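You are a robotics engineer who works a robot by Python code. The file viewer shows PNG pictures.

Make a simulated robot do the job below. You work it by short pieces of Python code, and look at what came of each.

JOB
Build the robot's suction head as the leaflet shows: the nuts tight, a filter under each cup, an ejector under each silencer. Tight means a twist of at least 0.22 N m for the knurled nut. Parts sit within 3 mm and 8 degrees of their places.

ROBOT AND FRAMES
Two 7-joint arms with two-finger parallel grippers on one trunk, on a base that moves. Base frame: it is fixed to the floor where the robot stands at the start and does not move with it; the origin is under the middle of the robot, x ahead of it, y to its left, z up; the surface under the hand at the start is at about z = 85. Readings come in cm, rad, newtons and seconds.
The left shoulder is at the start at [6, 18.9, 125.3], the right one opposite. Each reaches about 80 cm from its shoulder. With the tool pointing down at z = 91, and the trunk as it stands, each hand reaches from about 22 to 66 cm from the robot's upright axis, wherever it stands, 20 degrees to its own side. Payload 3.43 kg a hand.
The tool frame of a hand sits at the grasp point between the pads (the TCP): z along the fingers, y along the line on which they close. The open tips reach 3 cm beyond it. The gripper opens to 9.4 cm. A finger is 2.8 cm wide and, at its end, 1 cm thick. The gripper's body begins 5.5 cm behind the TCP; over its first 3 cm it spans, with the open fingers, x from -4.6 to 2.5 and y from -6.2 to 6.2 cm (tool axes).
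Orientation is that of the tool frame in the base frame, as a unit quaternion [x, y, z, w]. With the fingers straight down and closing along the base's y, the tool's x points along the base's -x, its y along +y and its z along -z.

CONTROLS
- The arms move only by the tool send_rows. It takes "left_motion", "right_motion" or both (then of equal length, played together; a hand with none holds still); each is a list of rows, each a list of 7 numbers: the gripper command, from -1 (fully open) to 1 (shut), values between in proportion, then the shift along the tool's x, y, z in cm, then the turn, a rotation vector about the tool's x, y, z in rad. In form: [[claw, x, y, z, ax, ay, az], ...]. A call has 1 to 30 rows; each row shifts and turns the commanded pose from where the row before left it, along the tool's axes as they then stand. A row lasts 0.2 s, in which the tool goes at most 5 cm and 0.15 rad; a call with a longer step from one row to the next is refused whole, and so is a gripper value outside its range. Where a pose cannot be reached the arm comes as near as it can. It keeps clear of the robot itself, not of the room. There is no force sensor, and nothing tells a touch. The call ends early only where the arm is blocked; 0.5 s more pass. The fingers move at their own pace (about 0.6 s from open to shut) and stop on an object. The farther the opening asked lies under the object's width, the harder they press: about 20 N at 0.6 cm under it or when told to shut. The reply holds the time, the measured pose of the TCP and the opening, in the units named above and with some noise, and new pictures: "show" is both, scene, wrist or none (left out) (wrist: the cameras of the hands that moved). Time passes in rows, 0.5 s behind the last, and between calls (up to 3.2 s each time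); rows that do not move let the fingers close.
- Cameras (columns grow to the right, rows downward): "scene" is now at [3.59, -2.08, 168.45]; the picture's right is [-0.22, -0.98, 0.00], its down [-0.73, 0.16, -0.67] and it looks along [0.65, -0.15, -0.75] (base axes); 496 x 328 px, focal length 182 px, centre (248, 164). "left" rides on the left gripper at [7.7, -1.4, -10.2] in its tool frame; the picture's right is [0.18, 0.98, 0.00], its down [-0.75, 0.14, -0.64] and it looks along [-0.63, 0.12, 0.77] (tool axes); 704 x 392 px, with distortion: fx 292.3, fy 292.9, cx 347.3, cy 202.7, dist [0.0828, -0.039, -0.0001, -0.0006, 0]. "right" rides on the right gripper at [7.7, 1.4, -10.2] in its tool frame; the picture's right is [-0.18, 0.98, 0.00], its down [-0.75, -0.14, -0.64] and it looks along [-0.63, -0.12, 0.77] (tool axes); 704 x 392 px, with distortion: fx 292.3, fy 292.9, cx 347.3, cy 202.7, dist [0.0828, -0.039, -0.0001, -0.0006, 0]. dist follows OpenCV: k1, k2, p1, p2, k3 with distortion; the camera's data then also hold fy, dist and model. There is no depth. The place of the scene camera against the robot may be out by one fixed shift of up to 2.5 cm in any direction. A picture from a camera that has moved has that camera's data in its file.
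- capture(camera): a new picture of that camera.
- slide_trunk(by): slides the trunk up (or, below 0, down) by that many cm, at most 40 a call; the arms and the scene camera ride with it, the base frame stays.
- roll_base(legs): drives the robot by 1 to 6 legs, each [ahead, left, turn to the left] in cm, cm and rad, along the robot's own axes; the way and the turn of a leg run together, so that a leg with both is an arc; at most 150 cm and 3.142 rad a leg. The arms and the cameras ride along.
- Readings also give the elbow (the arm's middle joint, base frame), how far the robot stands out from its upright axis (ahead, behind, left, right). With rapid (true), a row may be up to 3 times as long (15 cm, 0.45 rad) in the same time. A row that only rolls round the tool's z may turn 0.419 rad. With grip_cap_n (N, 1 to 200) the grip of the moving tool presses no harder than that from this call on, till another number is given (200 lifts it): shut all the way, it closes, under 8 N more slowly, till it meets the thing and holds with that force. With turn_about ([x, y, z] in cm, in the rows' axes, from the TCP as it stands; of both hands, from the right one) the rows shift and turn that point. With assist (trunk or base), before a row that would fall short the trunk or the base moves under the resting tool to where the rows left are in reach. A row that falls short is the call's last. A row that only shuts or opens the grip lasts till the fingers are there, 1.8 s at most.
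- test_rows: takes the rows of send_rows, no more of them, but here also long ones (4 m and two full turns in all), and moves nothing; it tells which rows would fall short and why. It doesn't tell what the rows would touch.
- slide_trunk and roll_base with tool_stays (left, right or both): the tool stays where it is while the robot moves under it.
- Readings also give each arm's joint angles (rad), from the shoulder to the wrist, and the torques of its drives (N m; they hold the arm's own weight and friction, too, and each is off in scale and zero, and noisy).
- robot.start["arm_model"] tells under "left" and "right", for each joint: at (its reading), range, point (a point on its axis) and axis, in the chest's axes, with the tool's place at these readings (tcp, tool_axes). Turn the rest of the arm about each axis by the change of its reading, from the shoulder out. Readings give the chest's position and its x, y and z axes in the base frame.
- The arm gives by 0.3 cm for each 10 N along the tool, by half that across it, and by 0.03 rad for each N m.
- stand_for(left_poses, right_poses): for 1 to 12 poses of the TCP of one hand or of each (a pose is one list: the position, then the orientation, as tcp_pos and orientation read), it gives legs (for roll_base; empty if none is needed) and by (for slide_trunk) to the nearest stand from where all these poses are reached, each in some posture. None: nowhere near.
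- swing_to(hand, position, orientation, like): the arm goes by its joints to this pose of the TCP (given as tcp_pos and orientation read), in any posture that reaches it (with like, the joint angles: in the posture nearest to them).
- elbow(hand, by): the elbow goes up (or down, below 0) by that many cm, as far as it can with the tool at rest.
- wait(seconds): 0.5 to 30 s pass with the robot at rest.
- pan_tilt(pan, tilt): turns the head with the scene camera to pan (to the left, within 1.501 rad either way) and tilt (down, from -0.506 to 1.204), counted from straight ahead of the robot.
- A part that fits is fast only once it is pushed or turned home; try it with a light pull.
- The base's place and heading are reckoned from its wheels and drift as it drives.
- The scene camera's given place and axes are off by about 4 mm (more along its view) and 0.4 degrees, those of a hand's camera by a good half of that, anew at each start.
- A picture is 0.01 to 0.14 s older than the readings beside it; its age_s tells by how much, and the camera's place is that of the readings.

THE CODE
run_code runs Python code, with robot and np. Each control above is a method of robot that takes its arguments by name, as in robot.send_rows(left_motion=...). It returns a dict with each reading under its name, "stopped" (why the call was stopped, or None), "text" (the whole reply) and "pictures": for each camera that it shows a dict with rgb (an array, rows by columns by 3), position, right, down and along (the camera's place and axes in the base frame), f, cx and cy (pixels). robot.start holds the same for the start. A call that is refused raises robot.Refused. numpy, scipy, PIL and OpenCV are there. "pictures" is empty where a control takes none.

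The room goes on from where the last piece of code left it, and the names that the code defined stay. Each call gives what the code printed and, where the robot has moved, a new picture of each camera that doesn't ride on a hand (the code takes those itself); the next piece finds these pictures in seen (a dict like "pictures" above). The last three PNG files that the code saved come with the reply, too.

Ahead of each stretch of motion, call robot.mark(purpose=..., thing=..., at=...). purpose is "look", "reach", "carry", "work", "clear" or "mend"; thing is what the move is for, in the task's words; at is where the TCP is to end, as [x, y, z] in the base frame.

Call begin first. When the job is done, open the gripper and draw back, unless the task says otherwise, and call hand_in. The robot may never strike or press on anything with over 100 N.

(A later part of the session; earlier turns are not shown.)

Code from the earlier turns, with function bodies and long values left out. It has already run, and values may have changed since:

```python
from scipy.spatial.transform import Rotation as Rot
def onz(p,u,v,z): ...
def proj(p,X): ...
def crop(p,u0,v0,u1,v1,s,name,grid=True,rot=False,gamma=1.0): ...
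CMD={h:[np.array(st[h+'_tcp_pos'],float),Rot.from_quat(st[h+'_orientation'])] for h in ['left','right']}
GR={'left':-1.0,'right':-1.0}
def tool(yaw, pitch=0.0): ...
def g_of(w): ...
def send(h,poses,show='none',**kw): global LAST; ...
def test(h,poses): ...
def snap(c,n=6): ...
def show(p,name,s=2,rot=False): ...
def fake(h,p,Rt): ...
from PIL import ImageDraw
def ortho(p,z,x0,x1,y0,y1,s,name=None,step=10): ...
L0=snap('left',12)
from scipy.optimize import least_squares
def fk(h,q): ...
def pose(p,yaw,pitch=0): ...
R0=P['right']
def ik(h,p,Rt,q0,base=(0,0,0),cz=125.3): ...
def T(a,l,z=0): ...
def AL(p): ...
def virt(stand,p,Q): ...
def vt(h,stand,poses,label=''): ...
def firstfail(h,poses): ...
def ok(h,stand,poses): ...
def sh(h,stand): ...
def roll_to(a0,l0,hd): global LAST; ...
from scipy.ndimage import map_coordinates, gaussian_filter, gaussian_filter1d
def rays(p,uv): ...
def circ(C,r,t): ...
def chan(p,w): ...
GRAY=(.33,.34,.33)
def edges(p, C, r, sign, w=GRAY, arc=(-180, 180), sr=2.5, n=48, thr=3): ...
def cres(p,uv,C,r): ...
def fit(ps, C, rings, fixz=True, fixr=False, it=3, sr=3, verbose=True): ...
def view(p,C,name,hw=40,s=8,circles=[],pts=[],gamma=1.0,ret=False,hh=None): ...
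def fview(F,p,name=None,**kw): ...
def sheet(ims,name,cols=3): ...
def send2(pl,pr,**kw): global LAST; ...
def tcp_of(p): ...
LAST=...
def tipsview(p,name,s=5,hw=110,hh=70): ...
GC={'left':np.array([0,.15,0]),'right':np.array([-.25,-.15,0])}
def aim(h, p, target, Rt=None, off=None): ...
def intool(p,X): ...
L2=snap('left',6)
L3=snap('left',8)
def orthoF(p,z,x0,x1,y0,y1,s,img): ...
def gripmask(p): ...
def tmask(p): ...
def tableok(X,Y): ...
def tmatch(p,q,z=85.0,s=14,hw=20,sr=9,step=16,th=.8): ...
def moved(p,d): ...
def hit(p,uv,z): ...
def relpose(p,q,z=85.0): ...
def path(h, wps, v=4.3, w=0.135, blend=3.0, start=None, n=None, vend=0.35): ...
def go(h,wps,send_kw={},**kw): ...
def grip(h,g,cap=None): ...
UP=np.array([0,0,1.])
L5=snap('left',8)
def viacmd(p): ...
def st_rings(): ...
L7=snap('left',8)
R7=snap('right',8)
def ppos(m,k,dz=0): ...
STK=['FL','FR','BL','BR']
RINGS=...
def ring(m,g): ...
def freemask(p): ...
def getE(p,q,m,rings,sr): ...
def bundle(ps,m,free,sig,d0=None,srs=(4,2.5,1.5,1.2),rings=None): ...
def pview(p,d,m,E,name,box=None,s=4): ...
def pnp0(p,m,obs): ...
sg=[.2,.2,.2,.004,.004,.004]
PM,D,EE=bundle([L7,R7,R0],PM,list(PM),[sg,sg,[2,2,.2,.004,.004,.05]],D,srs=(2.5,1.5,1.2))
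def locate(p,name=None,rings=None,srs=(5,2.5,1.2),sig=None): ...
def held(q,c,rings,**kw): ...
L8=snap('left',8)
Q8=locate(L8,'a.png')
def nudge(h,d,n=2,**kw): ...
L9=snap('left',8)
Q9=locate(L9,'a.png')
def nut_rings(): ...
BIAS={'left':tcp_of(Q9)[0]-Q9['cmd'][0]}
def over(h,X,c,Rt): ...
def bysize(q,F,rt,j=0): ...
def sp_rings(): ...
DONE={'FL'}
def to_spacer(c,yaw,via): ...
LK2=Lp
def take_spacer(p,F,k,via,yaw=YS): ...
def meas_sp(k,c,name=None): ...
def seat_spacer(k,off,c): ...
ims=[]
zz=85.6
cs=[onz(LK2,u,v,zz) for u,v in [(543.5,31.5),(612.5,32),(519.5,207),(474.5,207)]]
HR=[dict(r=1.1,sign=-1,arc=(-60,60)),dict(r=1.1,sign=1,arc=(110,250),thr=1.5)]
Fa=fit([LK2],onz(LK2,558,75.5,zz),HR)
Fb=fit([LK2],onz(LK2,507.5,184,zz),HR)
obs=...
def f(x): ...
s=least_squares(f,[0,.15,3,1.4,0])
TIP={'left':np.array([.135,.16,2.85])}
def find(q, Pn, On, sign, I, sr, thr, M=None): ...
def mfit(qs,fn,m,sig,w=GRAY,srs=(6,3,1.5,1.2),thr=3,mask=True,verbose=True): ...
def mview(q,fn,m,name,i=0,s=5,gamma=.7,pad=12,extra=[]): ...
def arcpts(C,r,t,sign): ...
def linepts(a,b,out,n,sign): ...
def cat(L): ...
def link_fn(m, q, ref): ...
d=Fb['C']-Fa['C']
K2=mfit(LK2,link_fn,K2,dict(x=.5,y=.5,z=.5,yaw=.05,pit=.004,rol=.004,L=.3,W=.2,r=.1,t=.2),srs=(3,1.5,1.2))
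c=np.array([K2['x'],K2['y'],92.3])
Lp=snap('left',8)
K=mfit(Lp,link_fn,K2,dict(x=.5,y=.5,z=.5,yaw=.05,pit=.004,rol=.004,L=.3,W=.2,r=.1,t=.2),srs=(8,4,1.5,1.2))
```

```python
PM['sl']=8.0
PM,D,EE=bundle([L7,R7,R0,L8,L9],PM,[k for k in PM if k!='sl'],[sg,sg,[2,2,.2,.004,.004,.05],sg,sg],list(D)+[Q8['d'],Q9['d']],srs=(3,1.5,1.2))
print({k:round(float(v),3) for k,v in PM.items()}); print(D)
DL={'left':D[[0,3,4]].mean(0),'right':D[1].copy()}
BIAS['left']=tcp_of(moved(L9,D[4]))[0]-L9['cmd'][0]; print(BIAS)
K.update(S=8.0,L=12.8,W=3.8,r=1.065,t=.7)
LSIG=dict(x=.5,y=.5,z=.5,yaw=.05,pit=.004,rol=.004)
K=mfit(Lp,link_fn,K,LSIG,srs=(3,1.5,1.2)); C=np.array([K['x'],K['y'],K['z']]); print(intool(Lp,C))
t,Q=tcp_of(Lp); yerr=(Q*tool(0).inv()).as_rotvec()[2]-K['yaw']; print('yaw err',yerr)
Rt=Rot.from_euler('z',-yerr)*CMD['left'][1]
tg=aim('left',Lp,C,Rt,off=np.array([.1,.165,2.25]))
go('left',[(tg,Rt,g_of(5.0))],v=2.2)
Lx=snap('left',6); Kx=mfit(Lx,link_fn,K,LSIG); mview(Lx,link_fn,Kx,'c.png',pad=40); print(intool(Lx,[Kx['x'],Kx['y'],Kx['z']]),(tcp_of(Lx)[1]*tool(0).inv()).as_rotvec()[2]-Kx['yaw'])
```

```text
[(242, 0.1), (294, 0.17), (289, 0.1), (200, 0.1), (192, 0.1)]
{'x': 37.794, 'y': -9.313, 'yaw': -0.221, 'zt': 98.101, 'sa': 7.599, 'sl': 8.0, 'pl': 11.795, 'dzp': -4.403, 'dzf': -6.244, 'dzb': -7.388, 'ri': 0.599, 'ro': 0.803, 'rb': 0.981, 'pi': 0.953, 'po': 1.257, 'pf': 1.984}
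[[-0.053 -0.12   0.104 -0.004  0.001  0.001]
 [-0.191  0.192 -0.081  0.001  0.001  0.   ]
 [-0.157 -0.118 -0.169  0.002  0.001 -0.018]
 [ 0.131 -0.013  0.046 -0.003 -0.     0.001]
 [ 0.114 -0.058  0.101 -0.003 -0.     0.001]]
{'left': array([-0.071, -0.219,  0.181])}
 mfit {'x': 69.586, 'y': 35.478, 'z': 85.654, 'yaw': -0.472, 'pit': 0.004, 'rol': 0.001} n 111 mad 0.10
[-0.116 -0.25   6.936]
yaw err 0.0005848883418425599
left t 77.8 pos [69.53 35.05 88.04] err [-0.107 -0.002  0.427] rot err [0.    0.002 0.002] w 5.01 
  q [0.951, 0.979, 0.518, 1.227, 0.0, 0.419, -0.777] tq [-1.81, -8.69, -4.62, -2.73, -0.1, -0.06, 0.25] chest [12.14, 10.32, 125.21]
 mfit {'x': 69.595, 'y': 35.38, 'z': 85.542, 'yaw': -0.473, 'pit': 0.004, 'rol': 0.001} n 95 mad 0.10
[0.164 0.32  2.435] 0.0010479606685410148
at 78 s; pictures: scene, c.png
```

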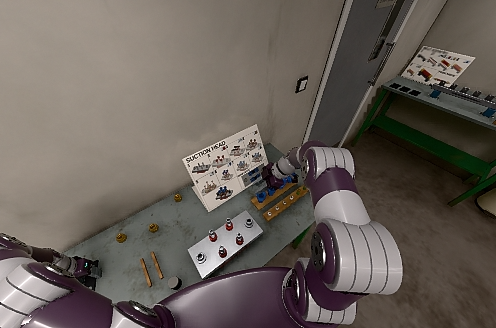

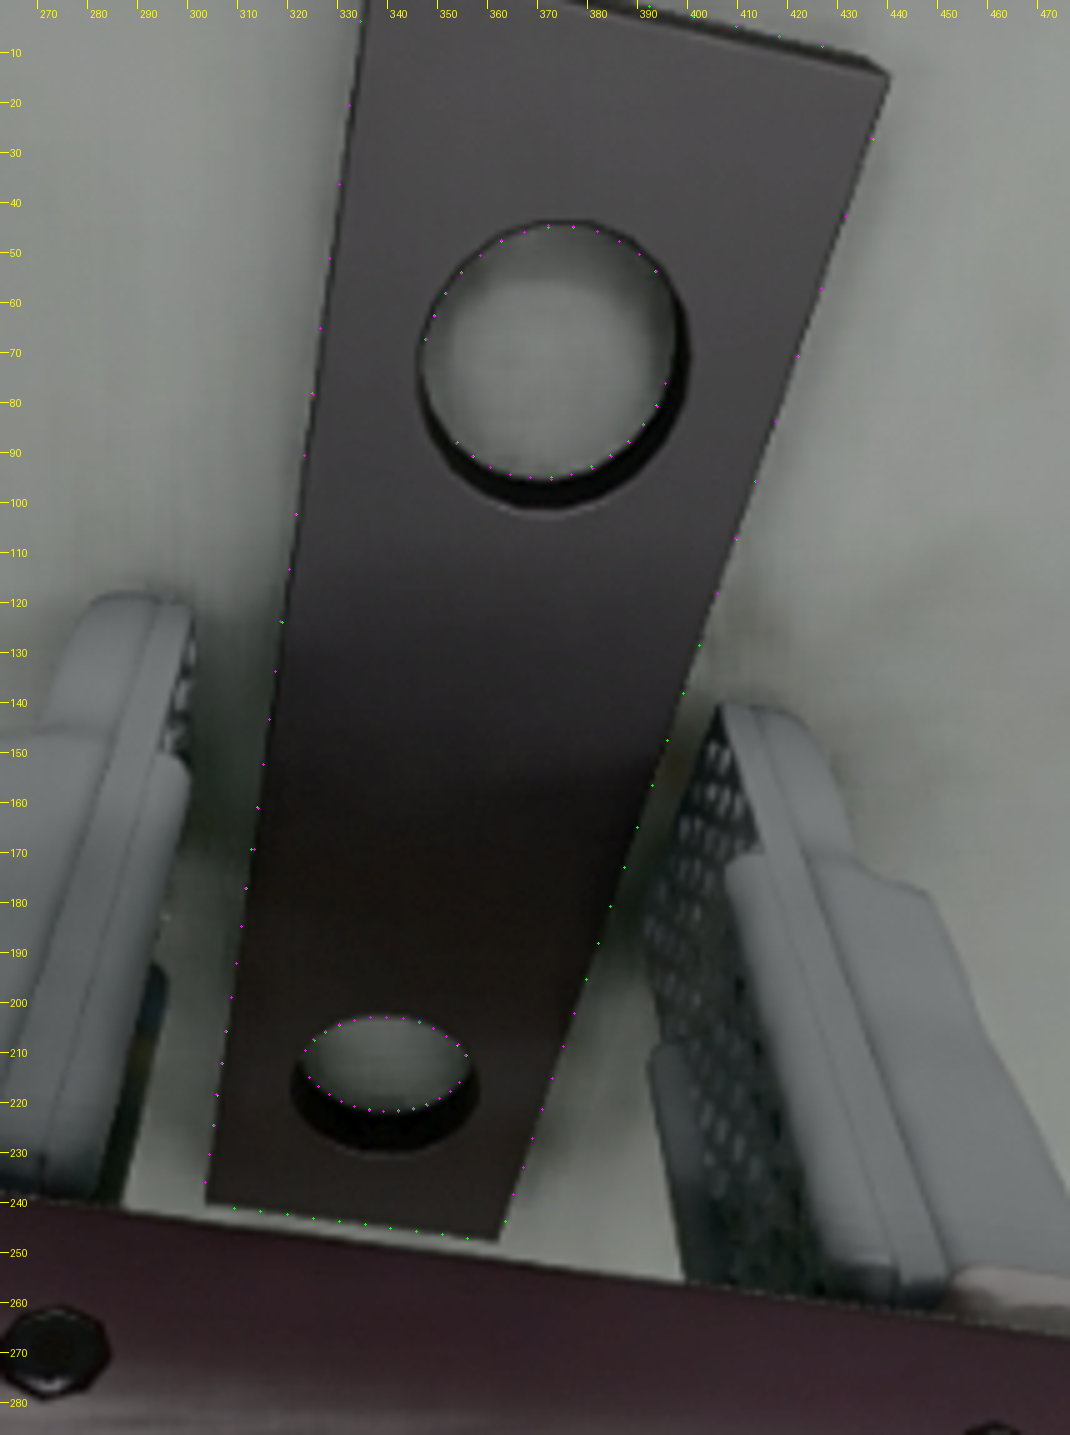

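```python
TIP['left'][2]=3.13
p0,Q0=CMD['left']; yv=Q0.apply([0,1,0])
send('left',[(p0+UP*.2+yv*.12,Q0,GR['left']),(p0+UP*.2+yv*.12,Q0,1.0)],grip_cap_n=16)
Lx=snap('left',6); Kx=mfit(Lx,link_fn,Kx,dict(LSIG,pit=.02,rol=.01)); 
def link_intool(q,K):
    t,Q=tcp_of(q); return intool(q,[K['x'],K['y'],K['z']]),Q.inv()*Rot.from_euler('ZYX',[K['yaw'],K['pit'],K['rol']])
def link_world(q,c,Rl,K):
    t,Q=tcp_of(q); K=dict(K); C=t+Q.apply(c); e=(Q*Rl).as_euler('ZYX'); K.update(x=C[0],y=C[1],z=C[2],yaw=e[0],pit=e[1],rol=e[2]); return K
cK,RK=link_intool(Lx,Kx); print(cK,(RK*tool(0)).as_rotvec())
assert 3.4<LAST['left_grip_width']<3.95
YL=PM['yaw']-np.pi/2
mid=(ppos(PM,'BL')+ppos(PM,'BR'))/2
hv=over('left',mid+UP*(.7+1.0),cK,tool(YL)); print(hv)
robot.mark(purpose='carry',thing='link',at=(hv-UP*6.2).tolist())
go('left',[(CMD['left'][0]+7*UP,None,None),(T(50,18,hv[2]+2.5),tool(-1.3),None),(hv+UP*1.5,tool(YL),None),(hv,tool(YL),None)],blend=[3,7,3])
RS=[g for g in RINGS if not(g[0] in STK and g[1]=='dzb')]
Lx=snap('left',8); show(Lx,'a.png'); Rx=snap('right',8); crop(Rx,420,40,620,240,5,'b.png',rot=True,grid=False);
```

```text
left t 78.7 pos [69.55 35.24 87.95] err [-0.141  0.081  0.137] rot err [-0.002  0.    -0.   ] w 3.72 
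  q [0.955, 0.977, 0.518, 1.227, 0.003, 0.419, -0.787] tq [-0.72, -9.98, -4.6, -2.98, -0.22, 0.24, 0.23] chest [12.28, 10.26, 125.21]
 mfit {'x': 69.553, 'y': 35.487, 'z': 85.533, 'yaw': -0.475, 'pit': 0.004, 'rol': 0.002} n 74 mad 0.09
[0.152 0.184 2.438] [-0.005  0.    -0.   ]
[ 41.359 -10.034 102.058]
left t 83.3 pos [ 41.32 -10.1  102.3 ] err [-0.039 -0.066  0.242] rot err [ 0.001 -0.002  0.002] w 3.72 
  q [-0.538, 0.358, 0.611, 1.775, -0.005, 0.398, -0.604] tq [-0.04, -7.26, -5.3, -3.65, -0.26, 0.22, 0.11] chest [12.11, 10.06, 125.41]
at 83 s; pictures: scene, a.png, b.png
```

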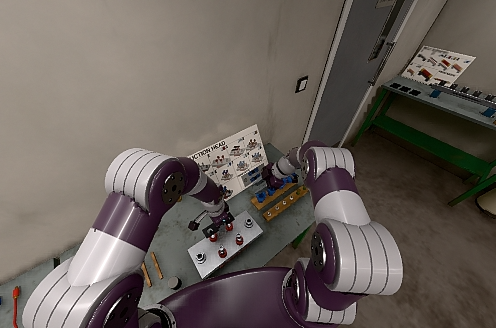

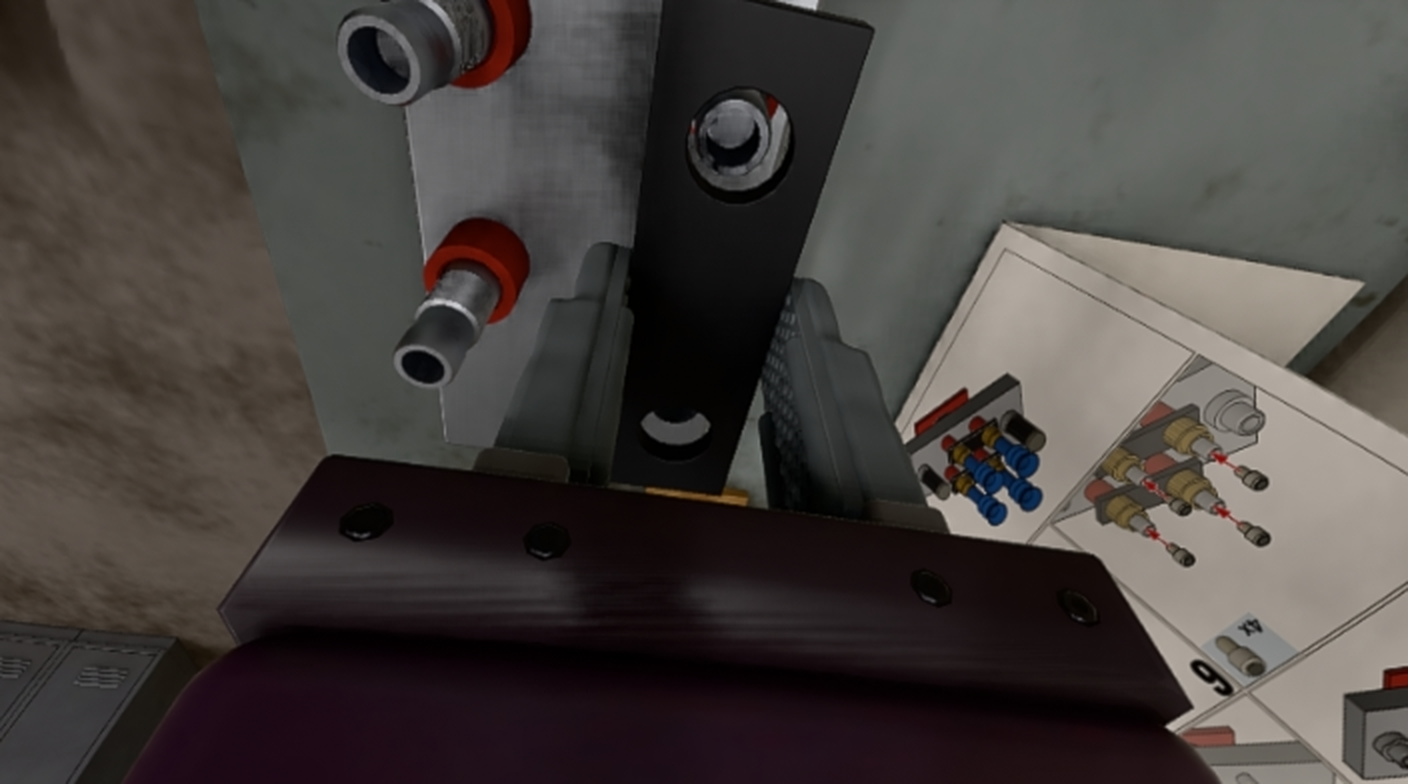

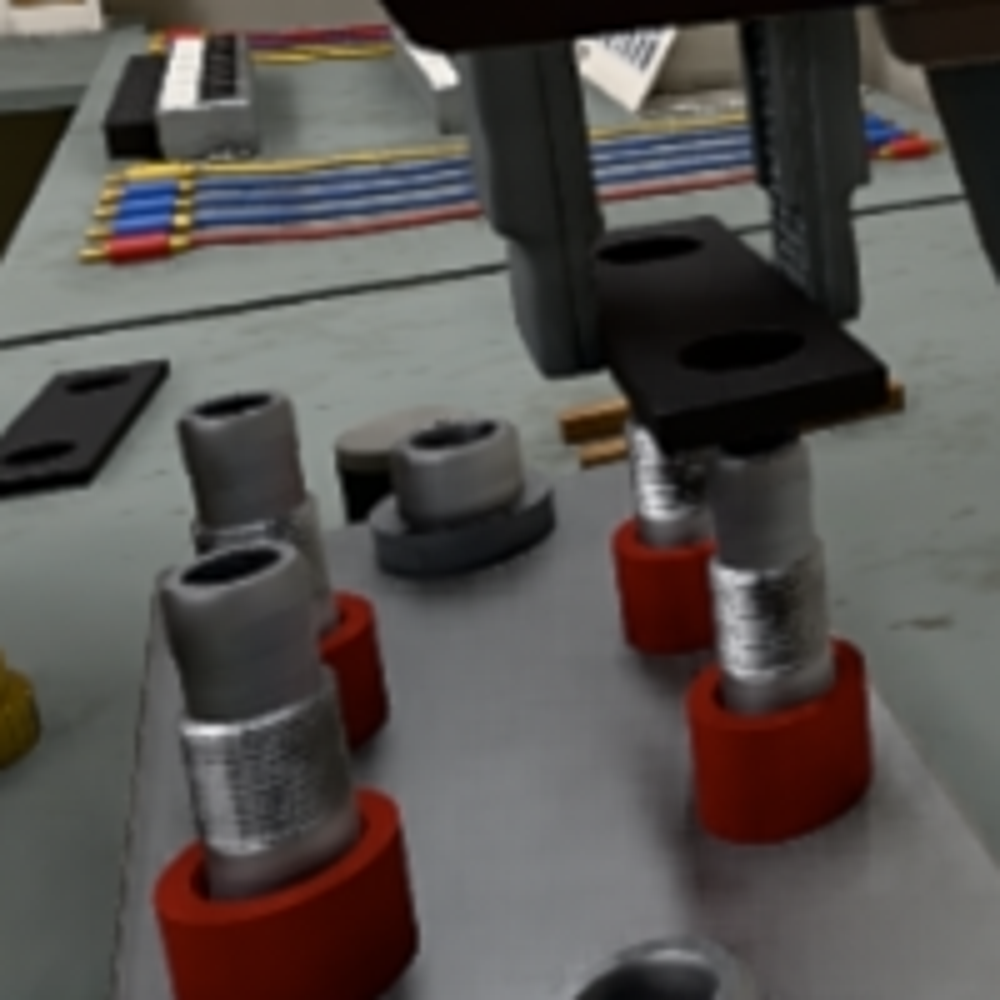

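```python
def locate(p,name=None,rings=None,srs=(5,2.5,1.2),sig=None,d0=None):
    h=p['name']; d0=DL[h]*[.7,.7,.7,.5,.5,.5] if d0 is None else d0
    m,Dd,E=bundle([p],PM,[],[sig or [.3,.3,.3,.004,.004,.004]],[d0],srs=srs,rings=[rings or RINGS]); print(' corr',Dd[0][:3],Dd[0][3:]*1000)
    if name: pview(p,Dd[0],PM,E[0],name)
    q=moved(p,Dd[0]); q['E']=E[0]; q['d']=Dd[0]; return q
def tops(ks): return [(k,None,'ri',1,(60,300)) for k in ks]+[(k,None,'ro',-1,(-75,75)) for k in ks]
def link_off(q,K,ks):
    Rl=Rot.from_euler('ZYX',[K['yaw'],K['pit'],K['rol']]); C=np.array([K['x'],K['y'],K['z']])
    o=[C+Rl.apply([sg*4,0,-.7])-ppos(PM,k) for sg,k in zip((-1,1),ks)]; print(' hole offs (a,l,z)',AL(o[0]),AL(o[1]),'yaw err %.4f'%(K['yaw']-YL),'pit,rol',round(K['pit'],4),round(K['rol'],4)); return (o[0]+o[1])/2,K['yaw']-YL
d0=pnp0(Lx,PM,dict(FL=(187.5,26),FR=(210.5,182.5),BL=(366,66)))
q=locate(Lx,'a.png',rings=tops(['FL','FR','BL']),d0=d0,srs=(3,1.5,1.2))
Kq=mfit(q,link_fn,link_world(q,cK,RK,Kx),dict(x=.1,y=.1,z=.1,yaw=.01,pit=.02,rol=.005),srs=(2.5,1.2)); mview(q,link_fn,Kq,'b.png',extra=[(ppos(PM,'BL'),.8),(ppos(PM,'BR'),.8)])
print(link_intool(q,Kq)[0]); off,ye=link_off(q,Kq,['BL','BR']); link_off(q,link_world(q,cK,RK,Kx),['BL','BR'])
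QR=locate(Rx,None,rings=tops(['FL','FR'])+[g for g in RINGS if g[0] in('PL','PR')],srs=(2.5,1.2))
Kr=dict(Kq); mview(QR,link_fn,Kr,'c.png',i=None,s=9);
```

```text
[(89, 0.11)]
 corr [-0.01   0.04   0.045] [-2.16   2.054  0.649]
 mfit {'x': 41.55, 'y': -9.849, 'z': 99.819, 'yaw': -1.79, 'pit': 0.002, 'rol': 0.006} n 67 mad 0.10
[0.152 0.182 2.435]
 hole offs (a,l,z) [-0.019  0.3    1.023] [-0.009  0.3    1.011] yaw err 0.0012 pit,rol 0.0015 0.0057
 hole offs (a,l,z) [-0.018  0.302  1.031] [-0.007  0.302  0.999] yaw err 0.0014 pit,rol 0.004 0.0047
[(172, 0.19)]
 corr [-0.043  0.207  0.006] [1.88  1.646 1.156]
at 83 s; pictures: a.png, b.png, c.png
```

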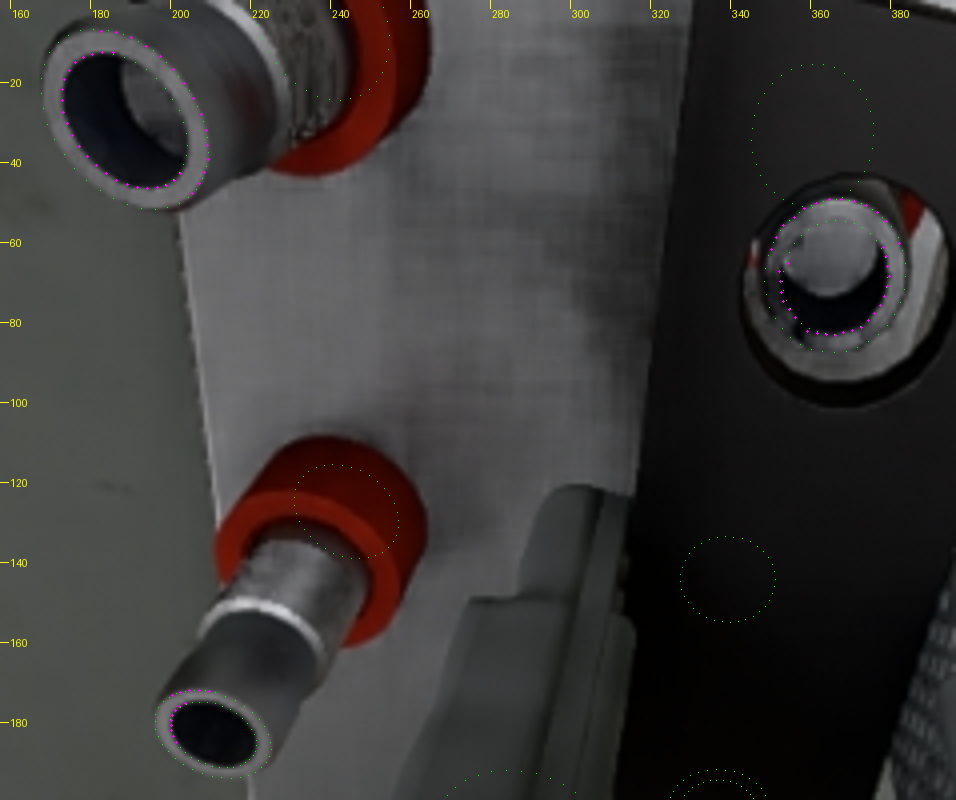

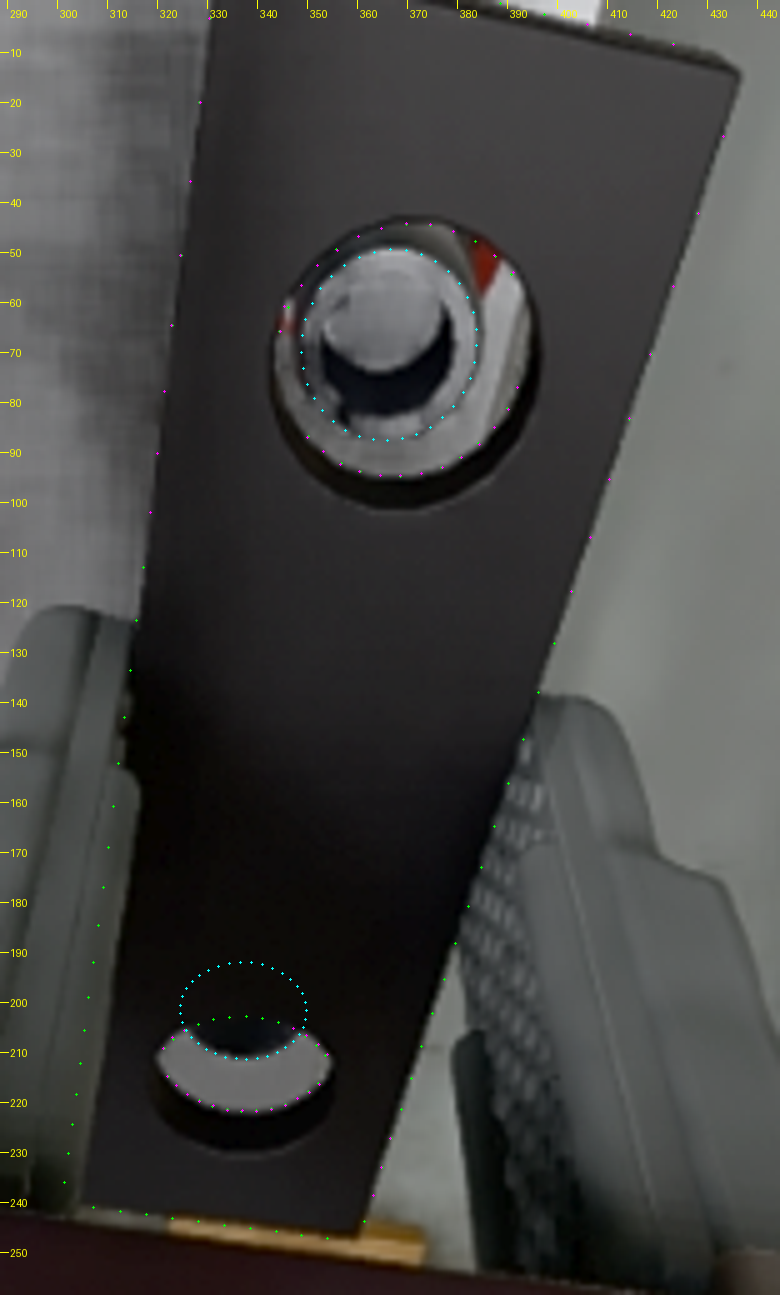

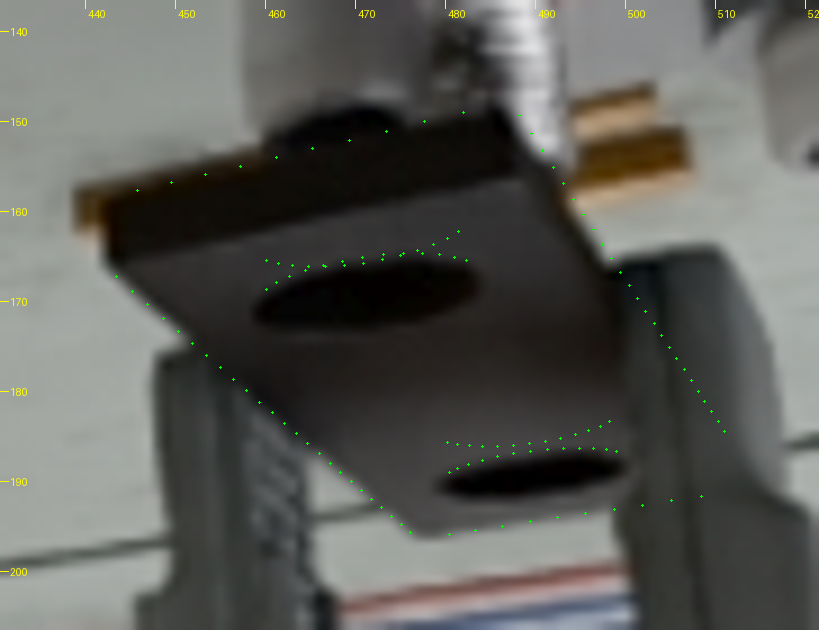

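```python
def meas_link(ks,vis,name='a.png'):
    global DLK
    p=snap('left',8); q=locate(p,None,rings=vis,d0=DLK,srs=(4,2,1.2)); DLK=q['d']
    Kq=mfit(q,link_fn,link_world(q,cK,RK,Kx),dict(x=.1,y=.1,z=.1,yaw=.01,pit=.02,rol=.005),srs=(2.5,1.2)); print(link_intool(q,Kq)[0])
    mview(q,link_fn,Kq,name,extra=[(ppos(PM,k),.8) for k in STK],pad=60,s=3)
    return q,*link_off(q,Kq,ks)
DLK=q['d']
nudge('left',[-off[0],-off[1],.35-off[2]])
q,off,ye=meas_link(['BL','BR'],tops(['FL','FR','BL']))
```

```text
left t 84.0 pos [ 41.36 -10.23 101.37] err [ 0.053  0.1   -0.021] rot err [ 0.001 -0.002  0.002] w 3.72 
  q [-0.543, 0.38, 0.616, 1.759, -0.007, 0.386, -0.597] tq [-0.7, -7.76, -5.01, -3.2, -0.14, 0.03, 0.06] chest [12.11, 10.03, 125.41]
[(87, 0.11)]
 corr [0.037 0.018 0.084] [-2.342  1.65   1.11 ]
 mfit {'x': 41.453, 'y': -10.089, 'z': 99.091, 'yaw': -1.79, 'pit': 0.002, 'rol': 0.005} n 65 mad 0.11
[0.152 0.181 2.431]
 hole offs (a,l,z) [-0.063  0.046  0.299] [-0.049  0.046  0.28 ] yaw err 0.0017 pit,rol 0.0024 0.0054
at 84 s; pictures: scene, a.png
```

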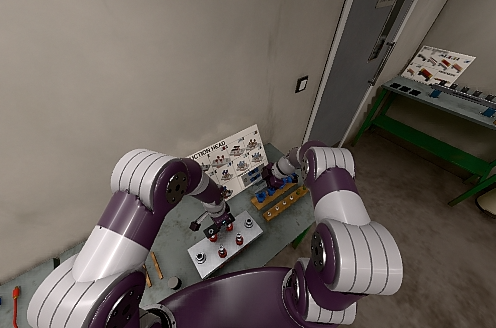

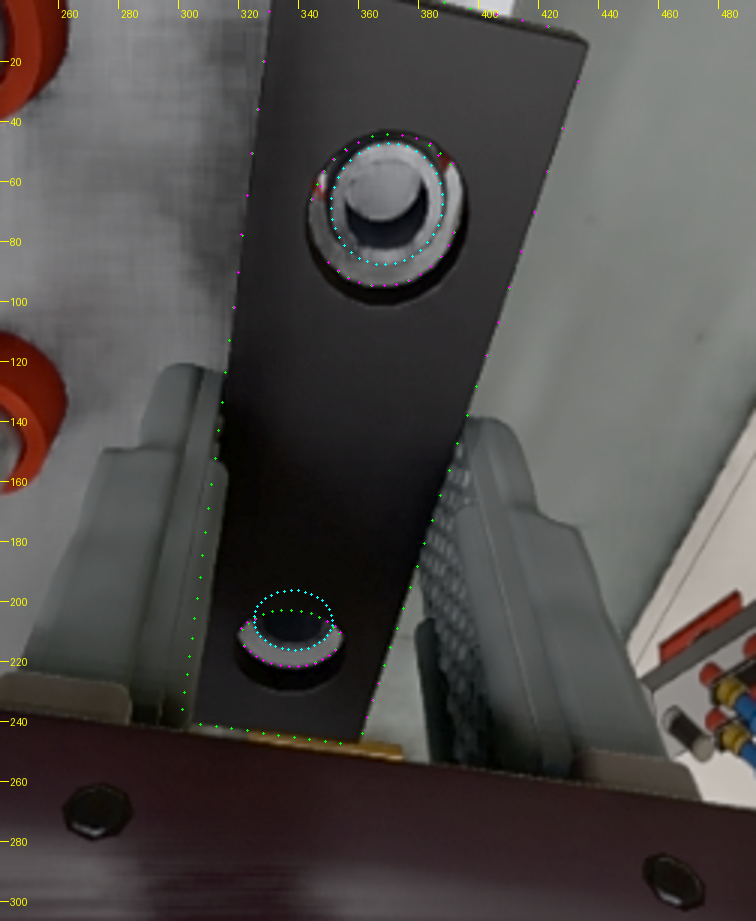

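```python
p0=CMD['left'][0]; lat=np.array([-off[0],-off[1],0])
go('left',[(p0+lat-UP*.25,None,None),(p0+lat-UP*1.7,None,None)],v=1.2,blend=.1)
q,off,ye=meas_link(['BL','BR'],tops(['FL','FR','BL','BR']))
```

```text
left t 85.1 pos [ 41.37 -10.42  99.87] err [ 0.019 -0.033  0.179] rot err [ 0.001 -0.002  0.002] w 3.72 
  q [-0.545, 0.424, 0.634, 1.733, -0.007, 0.349, -0.597] tq [-0.54, -7.46, -5.03, -3.41, -0.13, 0.07, 0.17] chest [12.1, 10.05, 125.41]
[(132, 0.11)]
 corr [0.031 0.016 0.067] [-1.626  2.222  2.736]
 mfit {'x': 41.467, 'y': -10.231, 'z': 97.453, 'yaw': -1.791, 'pit': 0.002, 'rol': 0.004} n 44 mad 0.08
[0.152 0.177 2.428]
 hole offs (a,l,z) [-0.013 -0.091 -1.342] [-0.01  -0.091 -1.354] yaw err 0.0003 pit,rol 0.0015 0.0045
at 85 s; pictures: scene, a.png
```

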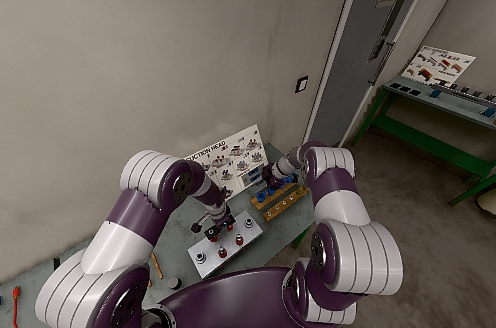

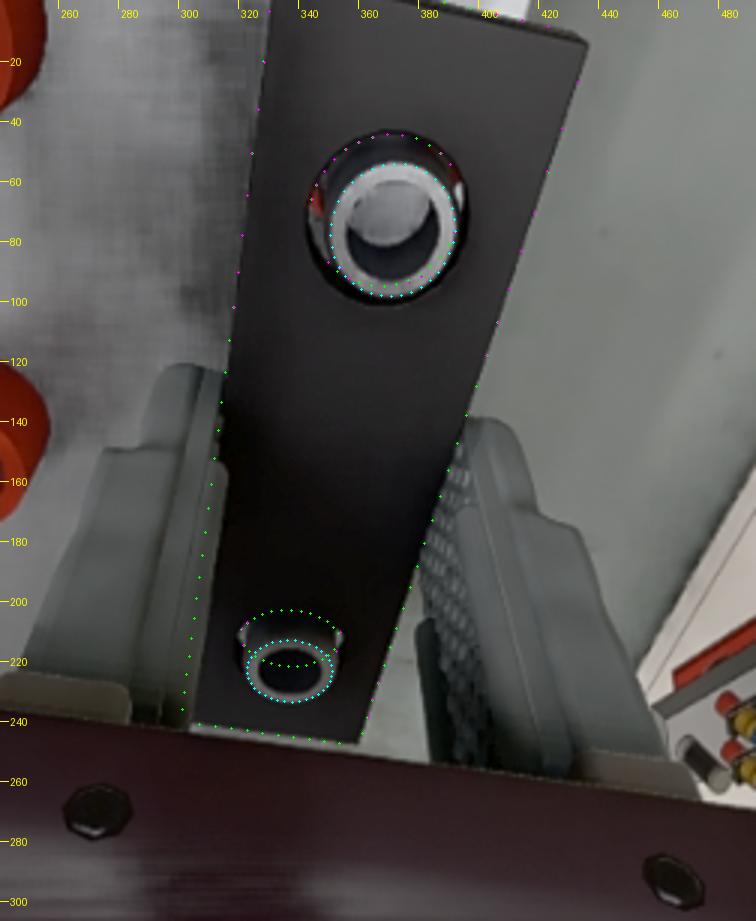

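```python
p0=CMD['left'][0]; lat=np.array([-off[0],-off[1],0])*.8; ZSP=PM['dzb']+2.2
go('left',[(p0+lat-UP*.3,None,None),(p0+lat+UP*(ZSP-off[2]+.03),None,None)],v=1.3,blend=.1)
q,off,ye=meas_link(['BL','BR'],tops(['FL','FR','BL'])); print(ZSP)
Rx=snap('right',8); crop(Rx,420,40,620,240,5,'b.png',rot=True,grid=False);
```

```text
left t 86.5 pos [ 41.32 -10.23  96.17] err [-0.056  0.088  0.289] rot err [-0.    -0.003  0.002] w 3.72 
  q [-0.539, 0.518, 0.668, 1.681, -0.005, 0.274, -0.602] tq [-0.04, -6.94, -4.81, -3.33, -0.16, 0.08, 0.09] chest [12.08, 10.07, 125.42]
[(66, 0.13)]
 corr [0.184 0.062 0.084] [0.547 1.356 2.697]
 mfit {'x': 41.555, 'y': -10.119, 'z': 93.892, 'yaw': -1.791, 'pit': -0.009, 'rol': 0.003} n 47 mad 0.19
[0.153 0.185 2.387]
 hole offs (a,l,z) [ 0.044  0.03  -4.945] [ 0.052  0.03  -4.875] yaw err 0.0009 pit,rol -0.0088 0.0028
-5.1876494422022095
at 87 s; pictures: scene, a.png, b.png
```

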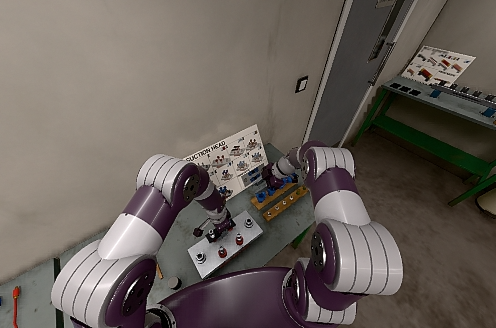

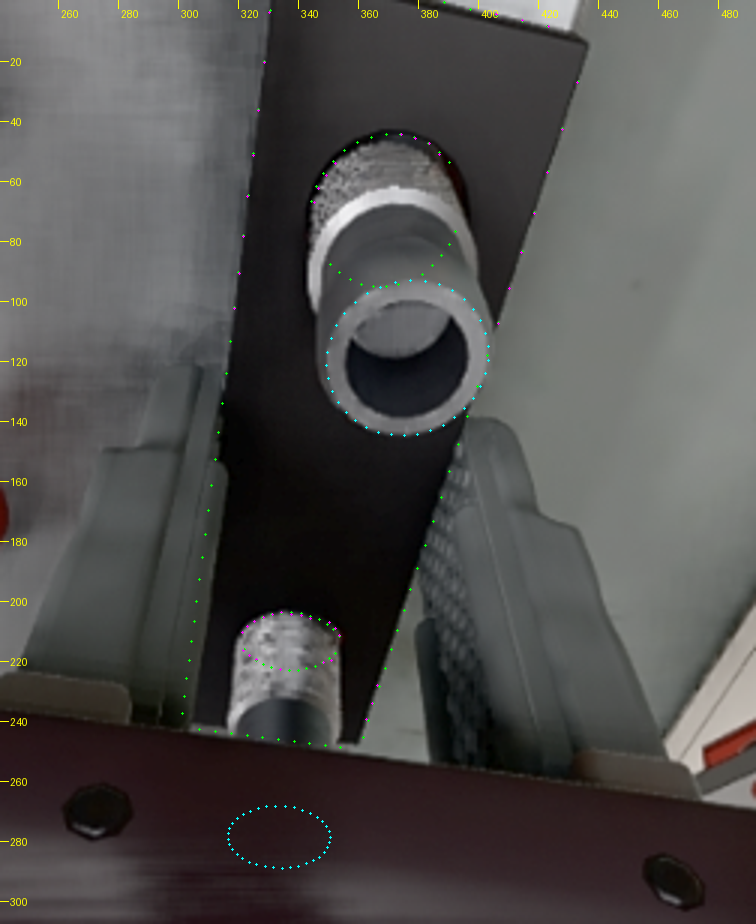

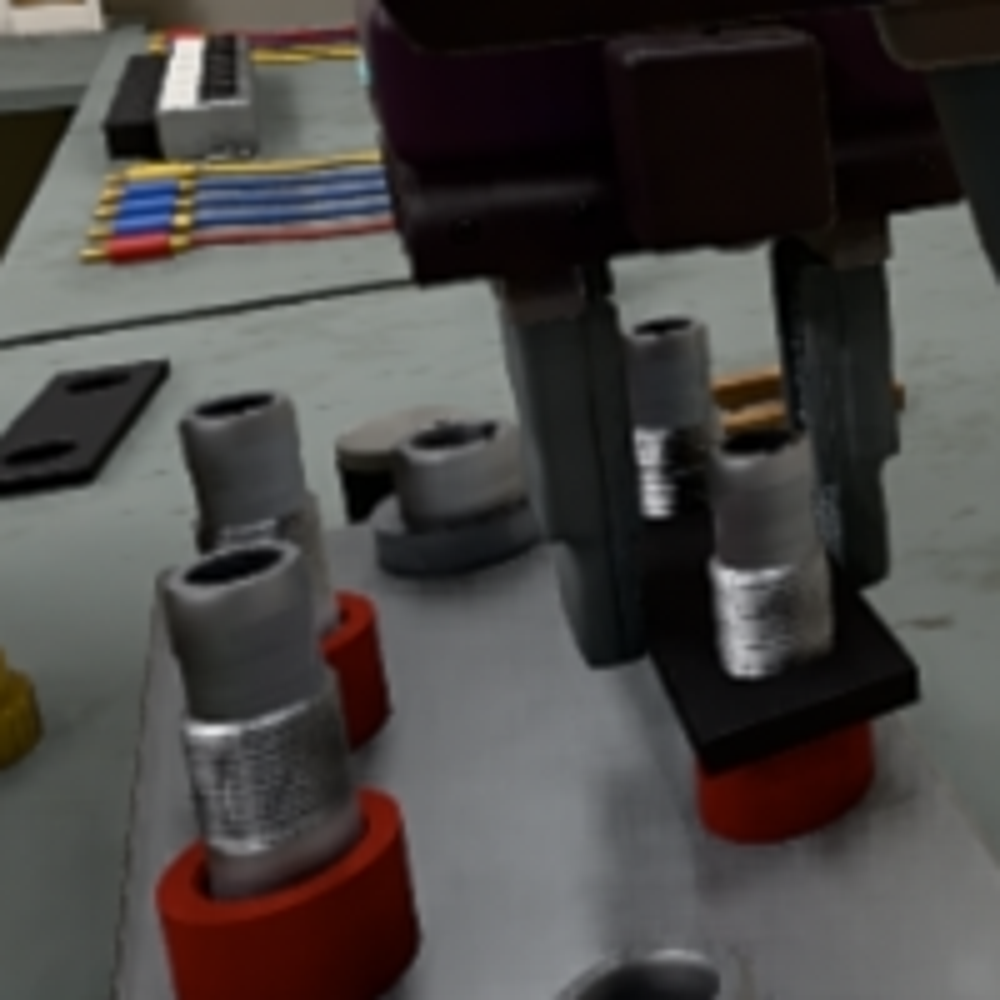

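```python
robot.mark(purpose='clear',thing='link',at=(CMD['left'][0]+7*UP).tolist())
grip('left',g_of(5.2))
K1=dict(K2,x=36.6,y=37.7,z=85.7,yaw=1.21,S=8.0,L=12.8,W=3.8,r=1.065,t=.7)
K1=mfit([L0],link_fn,K1,dict(x=.5,y=.5,yaw=.05),srs=(8,4,1.5)); mview(L0,link_fn,K1,'a.png',pad=20)
c=np.array([K1['x']+.45,K1['y']-.4,92.5]); y1=K1['yaw']-.018
pp=path('left',[(CMD['left'][0]+UP*7.5,None,None),([51,12,103],tool(-.6),g_of(5.6)),([49,31,98],tool(.45),None),(c,tool(y1),g_of(5.6))],blend=[2,10,10],w=.145)
print(len(pp)); test('left',pp[:29]+[(c-UP*4.5,tool(y1),0)])
```

```text
left t 87.1 pos [ 41.46 -10.23  96.05] err [0.084 0.088 0.169] rot err [ 0.001 -0.002  0.002] w 5.24 
  q [-0.539, 0.52, 0.668, 1.679, -0.003, 0.274, -0.606] tq [-1.06, -8.1, -4.75, -2.44, -0.22, 0.07, 0.18] chest [12.12, 10.04, 125.41]
 mfit {'x': 36.448, 'y': 37.691, 'yaw': 1.212} n 59 mad 0.09
25
every row is in reach
at 87 s; pictures: scene, a.png
```

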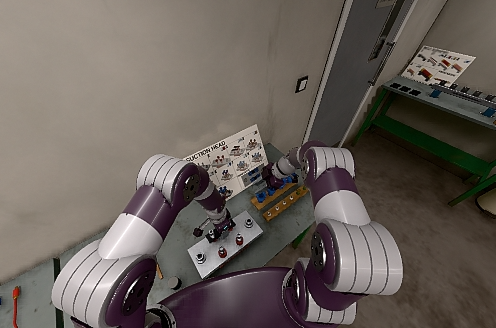

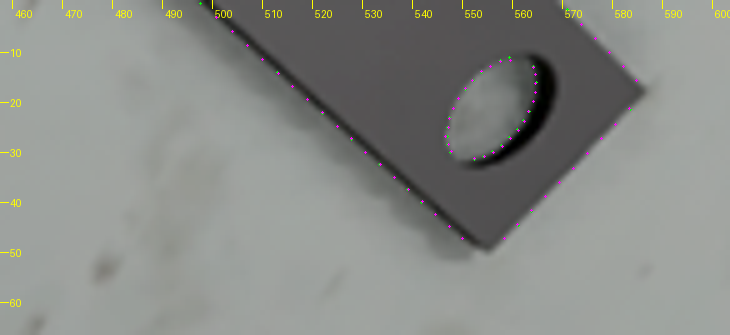

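```python
robot.mark(purpose='reach',thing='link',at=[c[0],c[1],88.05])
send('left',pp)
Lp=snap('left',8); show(Lp,'a.png')
K=mfit(Lp,link_fn,dict(K1,x=c[0],y=c[1],yaw=y1),LSIG,srs=(10,5,2,1.2)); mview(Lp,link_fn,K,'c.png',s=4); C=np.array([K['x'],K['y'],K['z']]); print(intool(Lp,C))
Rx=snap('right',8); QR=locate(Rx,None,rings=tops(STK)+[g for g in RINGS if g[0] in('PL','PR')],srs=(2.5,1.2))
mid=(ppos(PM,'BL')+ppos(PM,'BR'))/2
Kb=mfit(QR,link_fn,dict(K1,x=mid[0],y=mid[1],z=mid[2]-4.4,yaw=YL),dict(x=.05,y=.05,z=.5,yaw=.005,pit=.005),srs=(3,1.5),mask=False); print(Kb['z']-PM['zt']); mview(QR,link_fn,Kb,'b.png',s=9);
```

```text
left t 93.3 pos [36.79 37.44 92.53] err [-0.108  0.149  0.03 ] rot err [-0.006  0.001 -0.   ] w 5.51 
  q [1.71, 0.319, 1.023, 2.049, -0.009, -0.246, 0.134] tq [-0.8, -4.85, -2.84, 0.29, -0.17, 0.15, 0.11] chest [12.04, 10.27, 125.03]
 mfit {'x': 36.677, 'y': 37.009, 'z': 85.531, 'yaw': 1.192, 'pit': 0.004, 'rol': 0.001} n 109 mad 0.10
[0.315 0.053 7.097]
[(87, 0.34)]
 corr [ 0.086  0.73  -0.267] [-3.622 -0.341  1.517]
 mfit {'x': 41.502, 'y': -10.094, 'z': 93.697, 'yaw': -1.795, 'pit': -0.001} n 87 mad 0.44
-4.404344460058439
at 93 s; pictures: scene, a.png, c.png, b.png
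```

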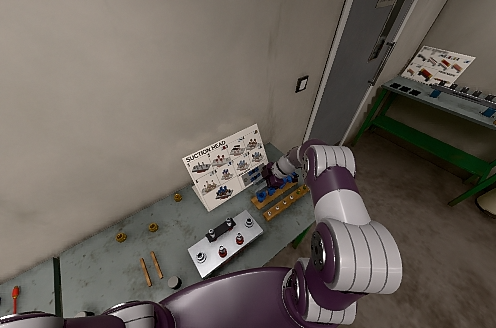

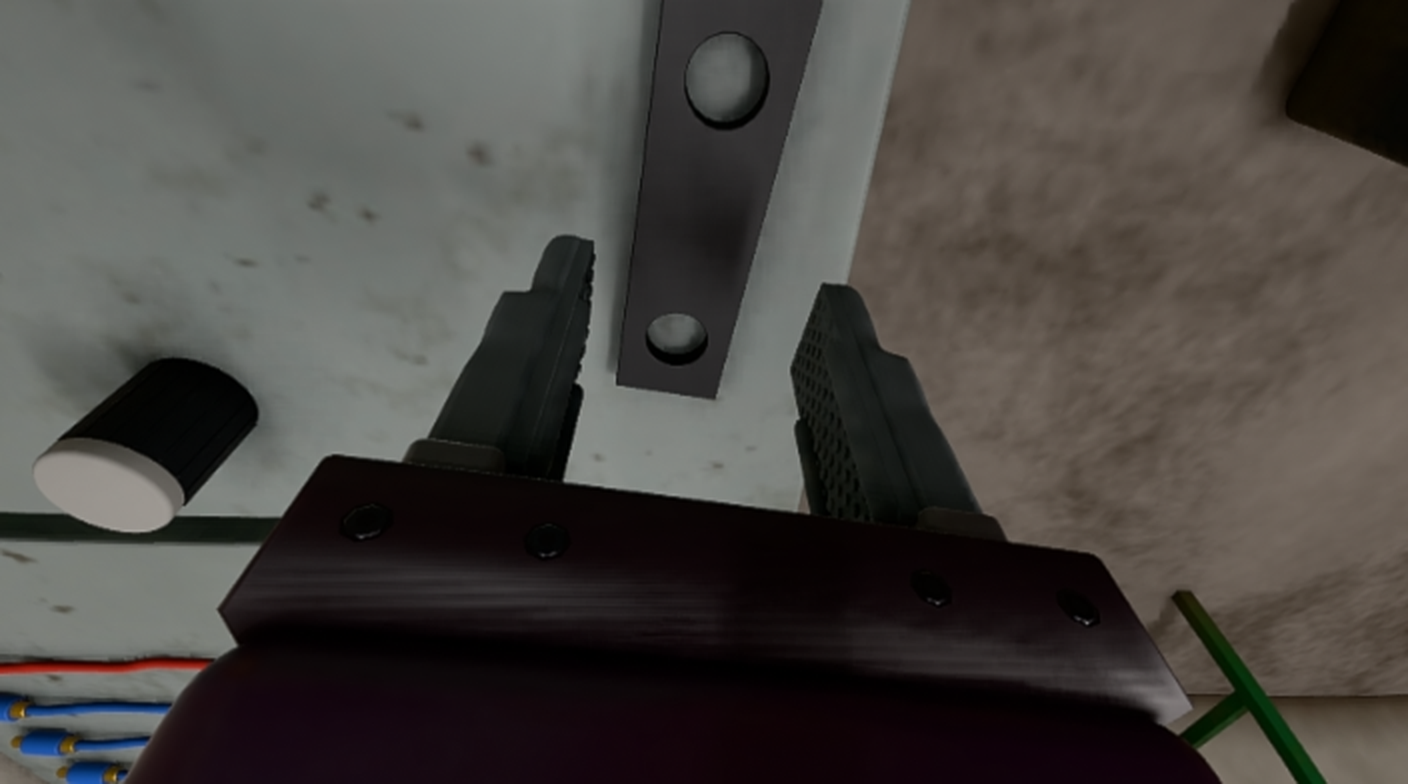

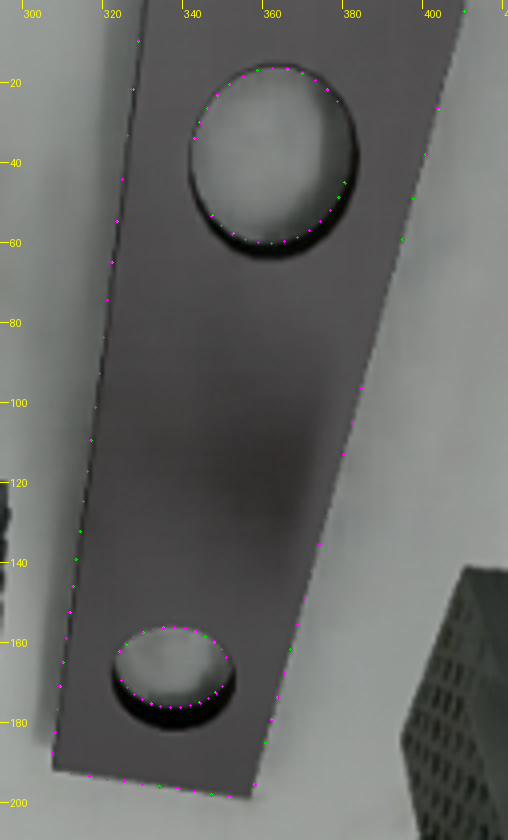

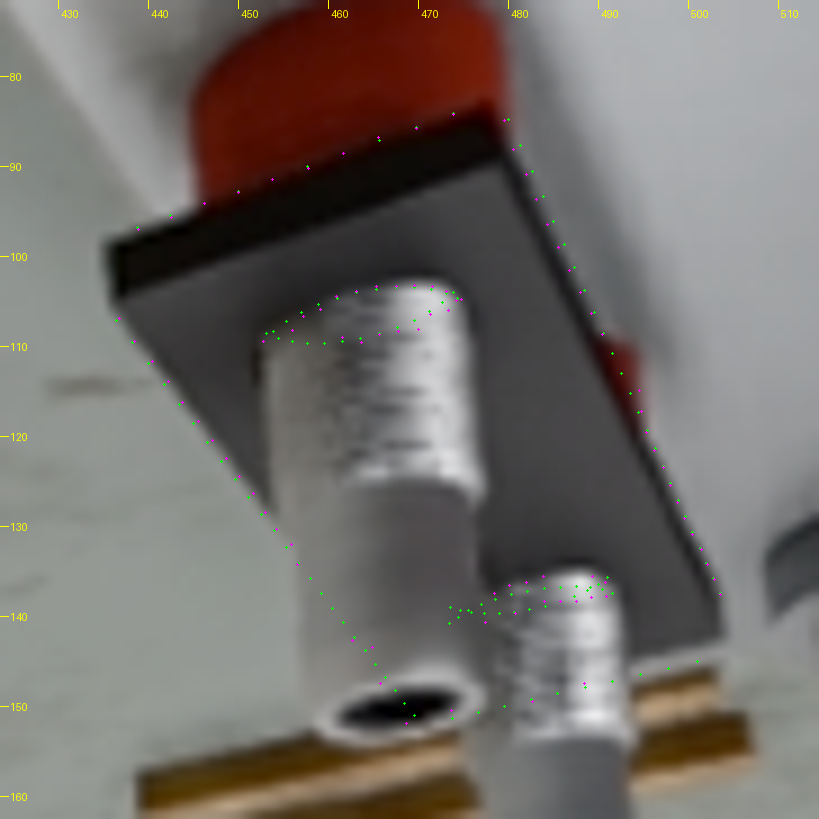

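```python
RABS=moved(R7,D[1])
def locR(rings,name=None,n=8):
    global RABS
    p=snap('right',n); p.update({k:RABS[k] for k in ('position','right','down','along')})
    q=locate(p,name,rings=rings,d0=np.zeros(6),srs=(3,1.5,1.2),sig=[.1,.1,.1,.003,.003,.003]); return q
t,Q=tcp_of(Lp); yerr=(Q*tool(0).inv()).as_rotvec()[2]-K['yaw']; print('yaw err',yerr)
Rt=Rot.from_euler('z',-yerr)*CMD['left'][1]
tg=aim('left',Lp,C,Rt,off=np.array([.1,.165,2.45]))
go('left',[(tg,Rt,g_of(5.0))],v=2.2)
Lx=snap('left',6); Kx=mfit(Lx,link_fn,K,LSIG); c=intool(Lx,[Kx['x'],Kx['y'],Kx['z']]); print(c,(tcp_of(Lx)[1]*tool(0).inv()).as_rotvec()[2]-Kx['yaw'])
assert 2.35<c[2]<2.66 and abs(c[1]-.165)<.35
grip('left',1.0,cap=16)
Lx=snap('left',6); Kx=mfit(Lx,link_fn,Kx,dict(LSIG,pit=.02,rol=.01)); cK,RK=link_intool(Lx,Kx); print(cK,(RK*tool(0)).as_rotvec())
assert 3.4<LAST['left_grip_width']<3.95
YL=PM['yaw']+np.pi/2
mid=(ppos(PM,'FL')+ppos(PM,'FR'))/2
hv=over('left',mid+UP*(.7+.9),cK,tool(YL)); print(hv)
robot.mark(purpose='carry',thing='link',at=(hv-UP*6.1).tolist())
go('left',[(CMD['left'][0]+6*UP,None,None),([48,29,99],None,None),([49,11,104],tool(YL),None),(hv+UP*1.8,tool(YL),None),(hv,tool(YL),None)],blend=[3,9,9,3])
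Lx=snap('left',8); show(Lx,'a.png'); Rx=snap('right',8); crop(Rx,440,40,660,240,5,'b.png',rot=True,grid=False);
```

```text
yaw err -0.001272543295635531
left t 94.5 pos [36.78 37.15 87.98] err [-0.137  0.135  0.125] rot err [-0.007 -0.     0.   ] w 5.04 
  q [1.698, 0.49, 1.1, 1.89, -0.007, -0.332, 0.145] tq [-0.77, -5.49, -2.9, 1.54, -0.14, 0.06, 0.17] chest [12.06, 10.3, 125.03]
 mfit {'x': 36.649, 'y': 36.999, 'z': 85.681, 'yaw': 1.192, 'pit': 0.005, 'rol': 0.001} n 94 mad 0.10
[0.023 0.212 2.453] -0.001409262199906447
left t 95.5 pos [36.79 37.13 87.99] err [-0.127  0.115  0.135] rot err [ 0.001 -0.004  0.   ] w 3.7 
  q [1.696, 0.489, 1.103, 1.892, -0.009, -0.344, 0.147] tq [-0.83, -4.92, -2.61, 1.18, -0.19, 0.38, 0.21] chest [12.04, 10.28, 125.03]
 mfit {'x': 36.721, 'y': 37.114, 'z': 85.541, 'yaw': 1.189, 'pit': 0.004, 'rol': 0.002} n 74 mad 0.10
[0.05  0.177 2.454] [-0.007  0.001  0.003]
[ 34.342  -8.252 101.974]
left t 100.1 pos [ 34.36  -8.3  102.2 ] err [ 0.018 -0.048  0.226] rot err [ 0.003 -0.    -0.002] w 3.7 
  q [-0.726, 0.288, 0.623, 1.925, -0.003, 0.304, 2.719] tq [-0.84, -6.44, -4.82, -2.96, -0.16, 0.14, 0.17] chest [12.09, 10.22, 125.44]
at 100 s; pictures: scene, a.png, b.png
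```

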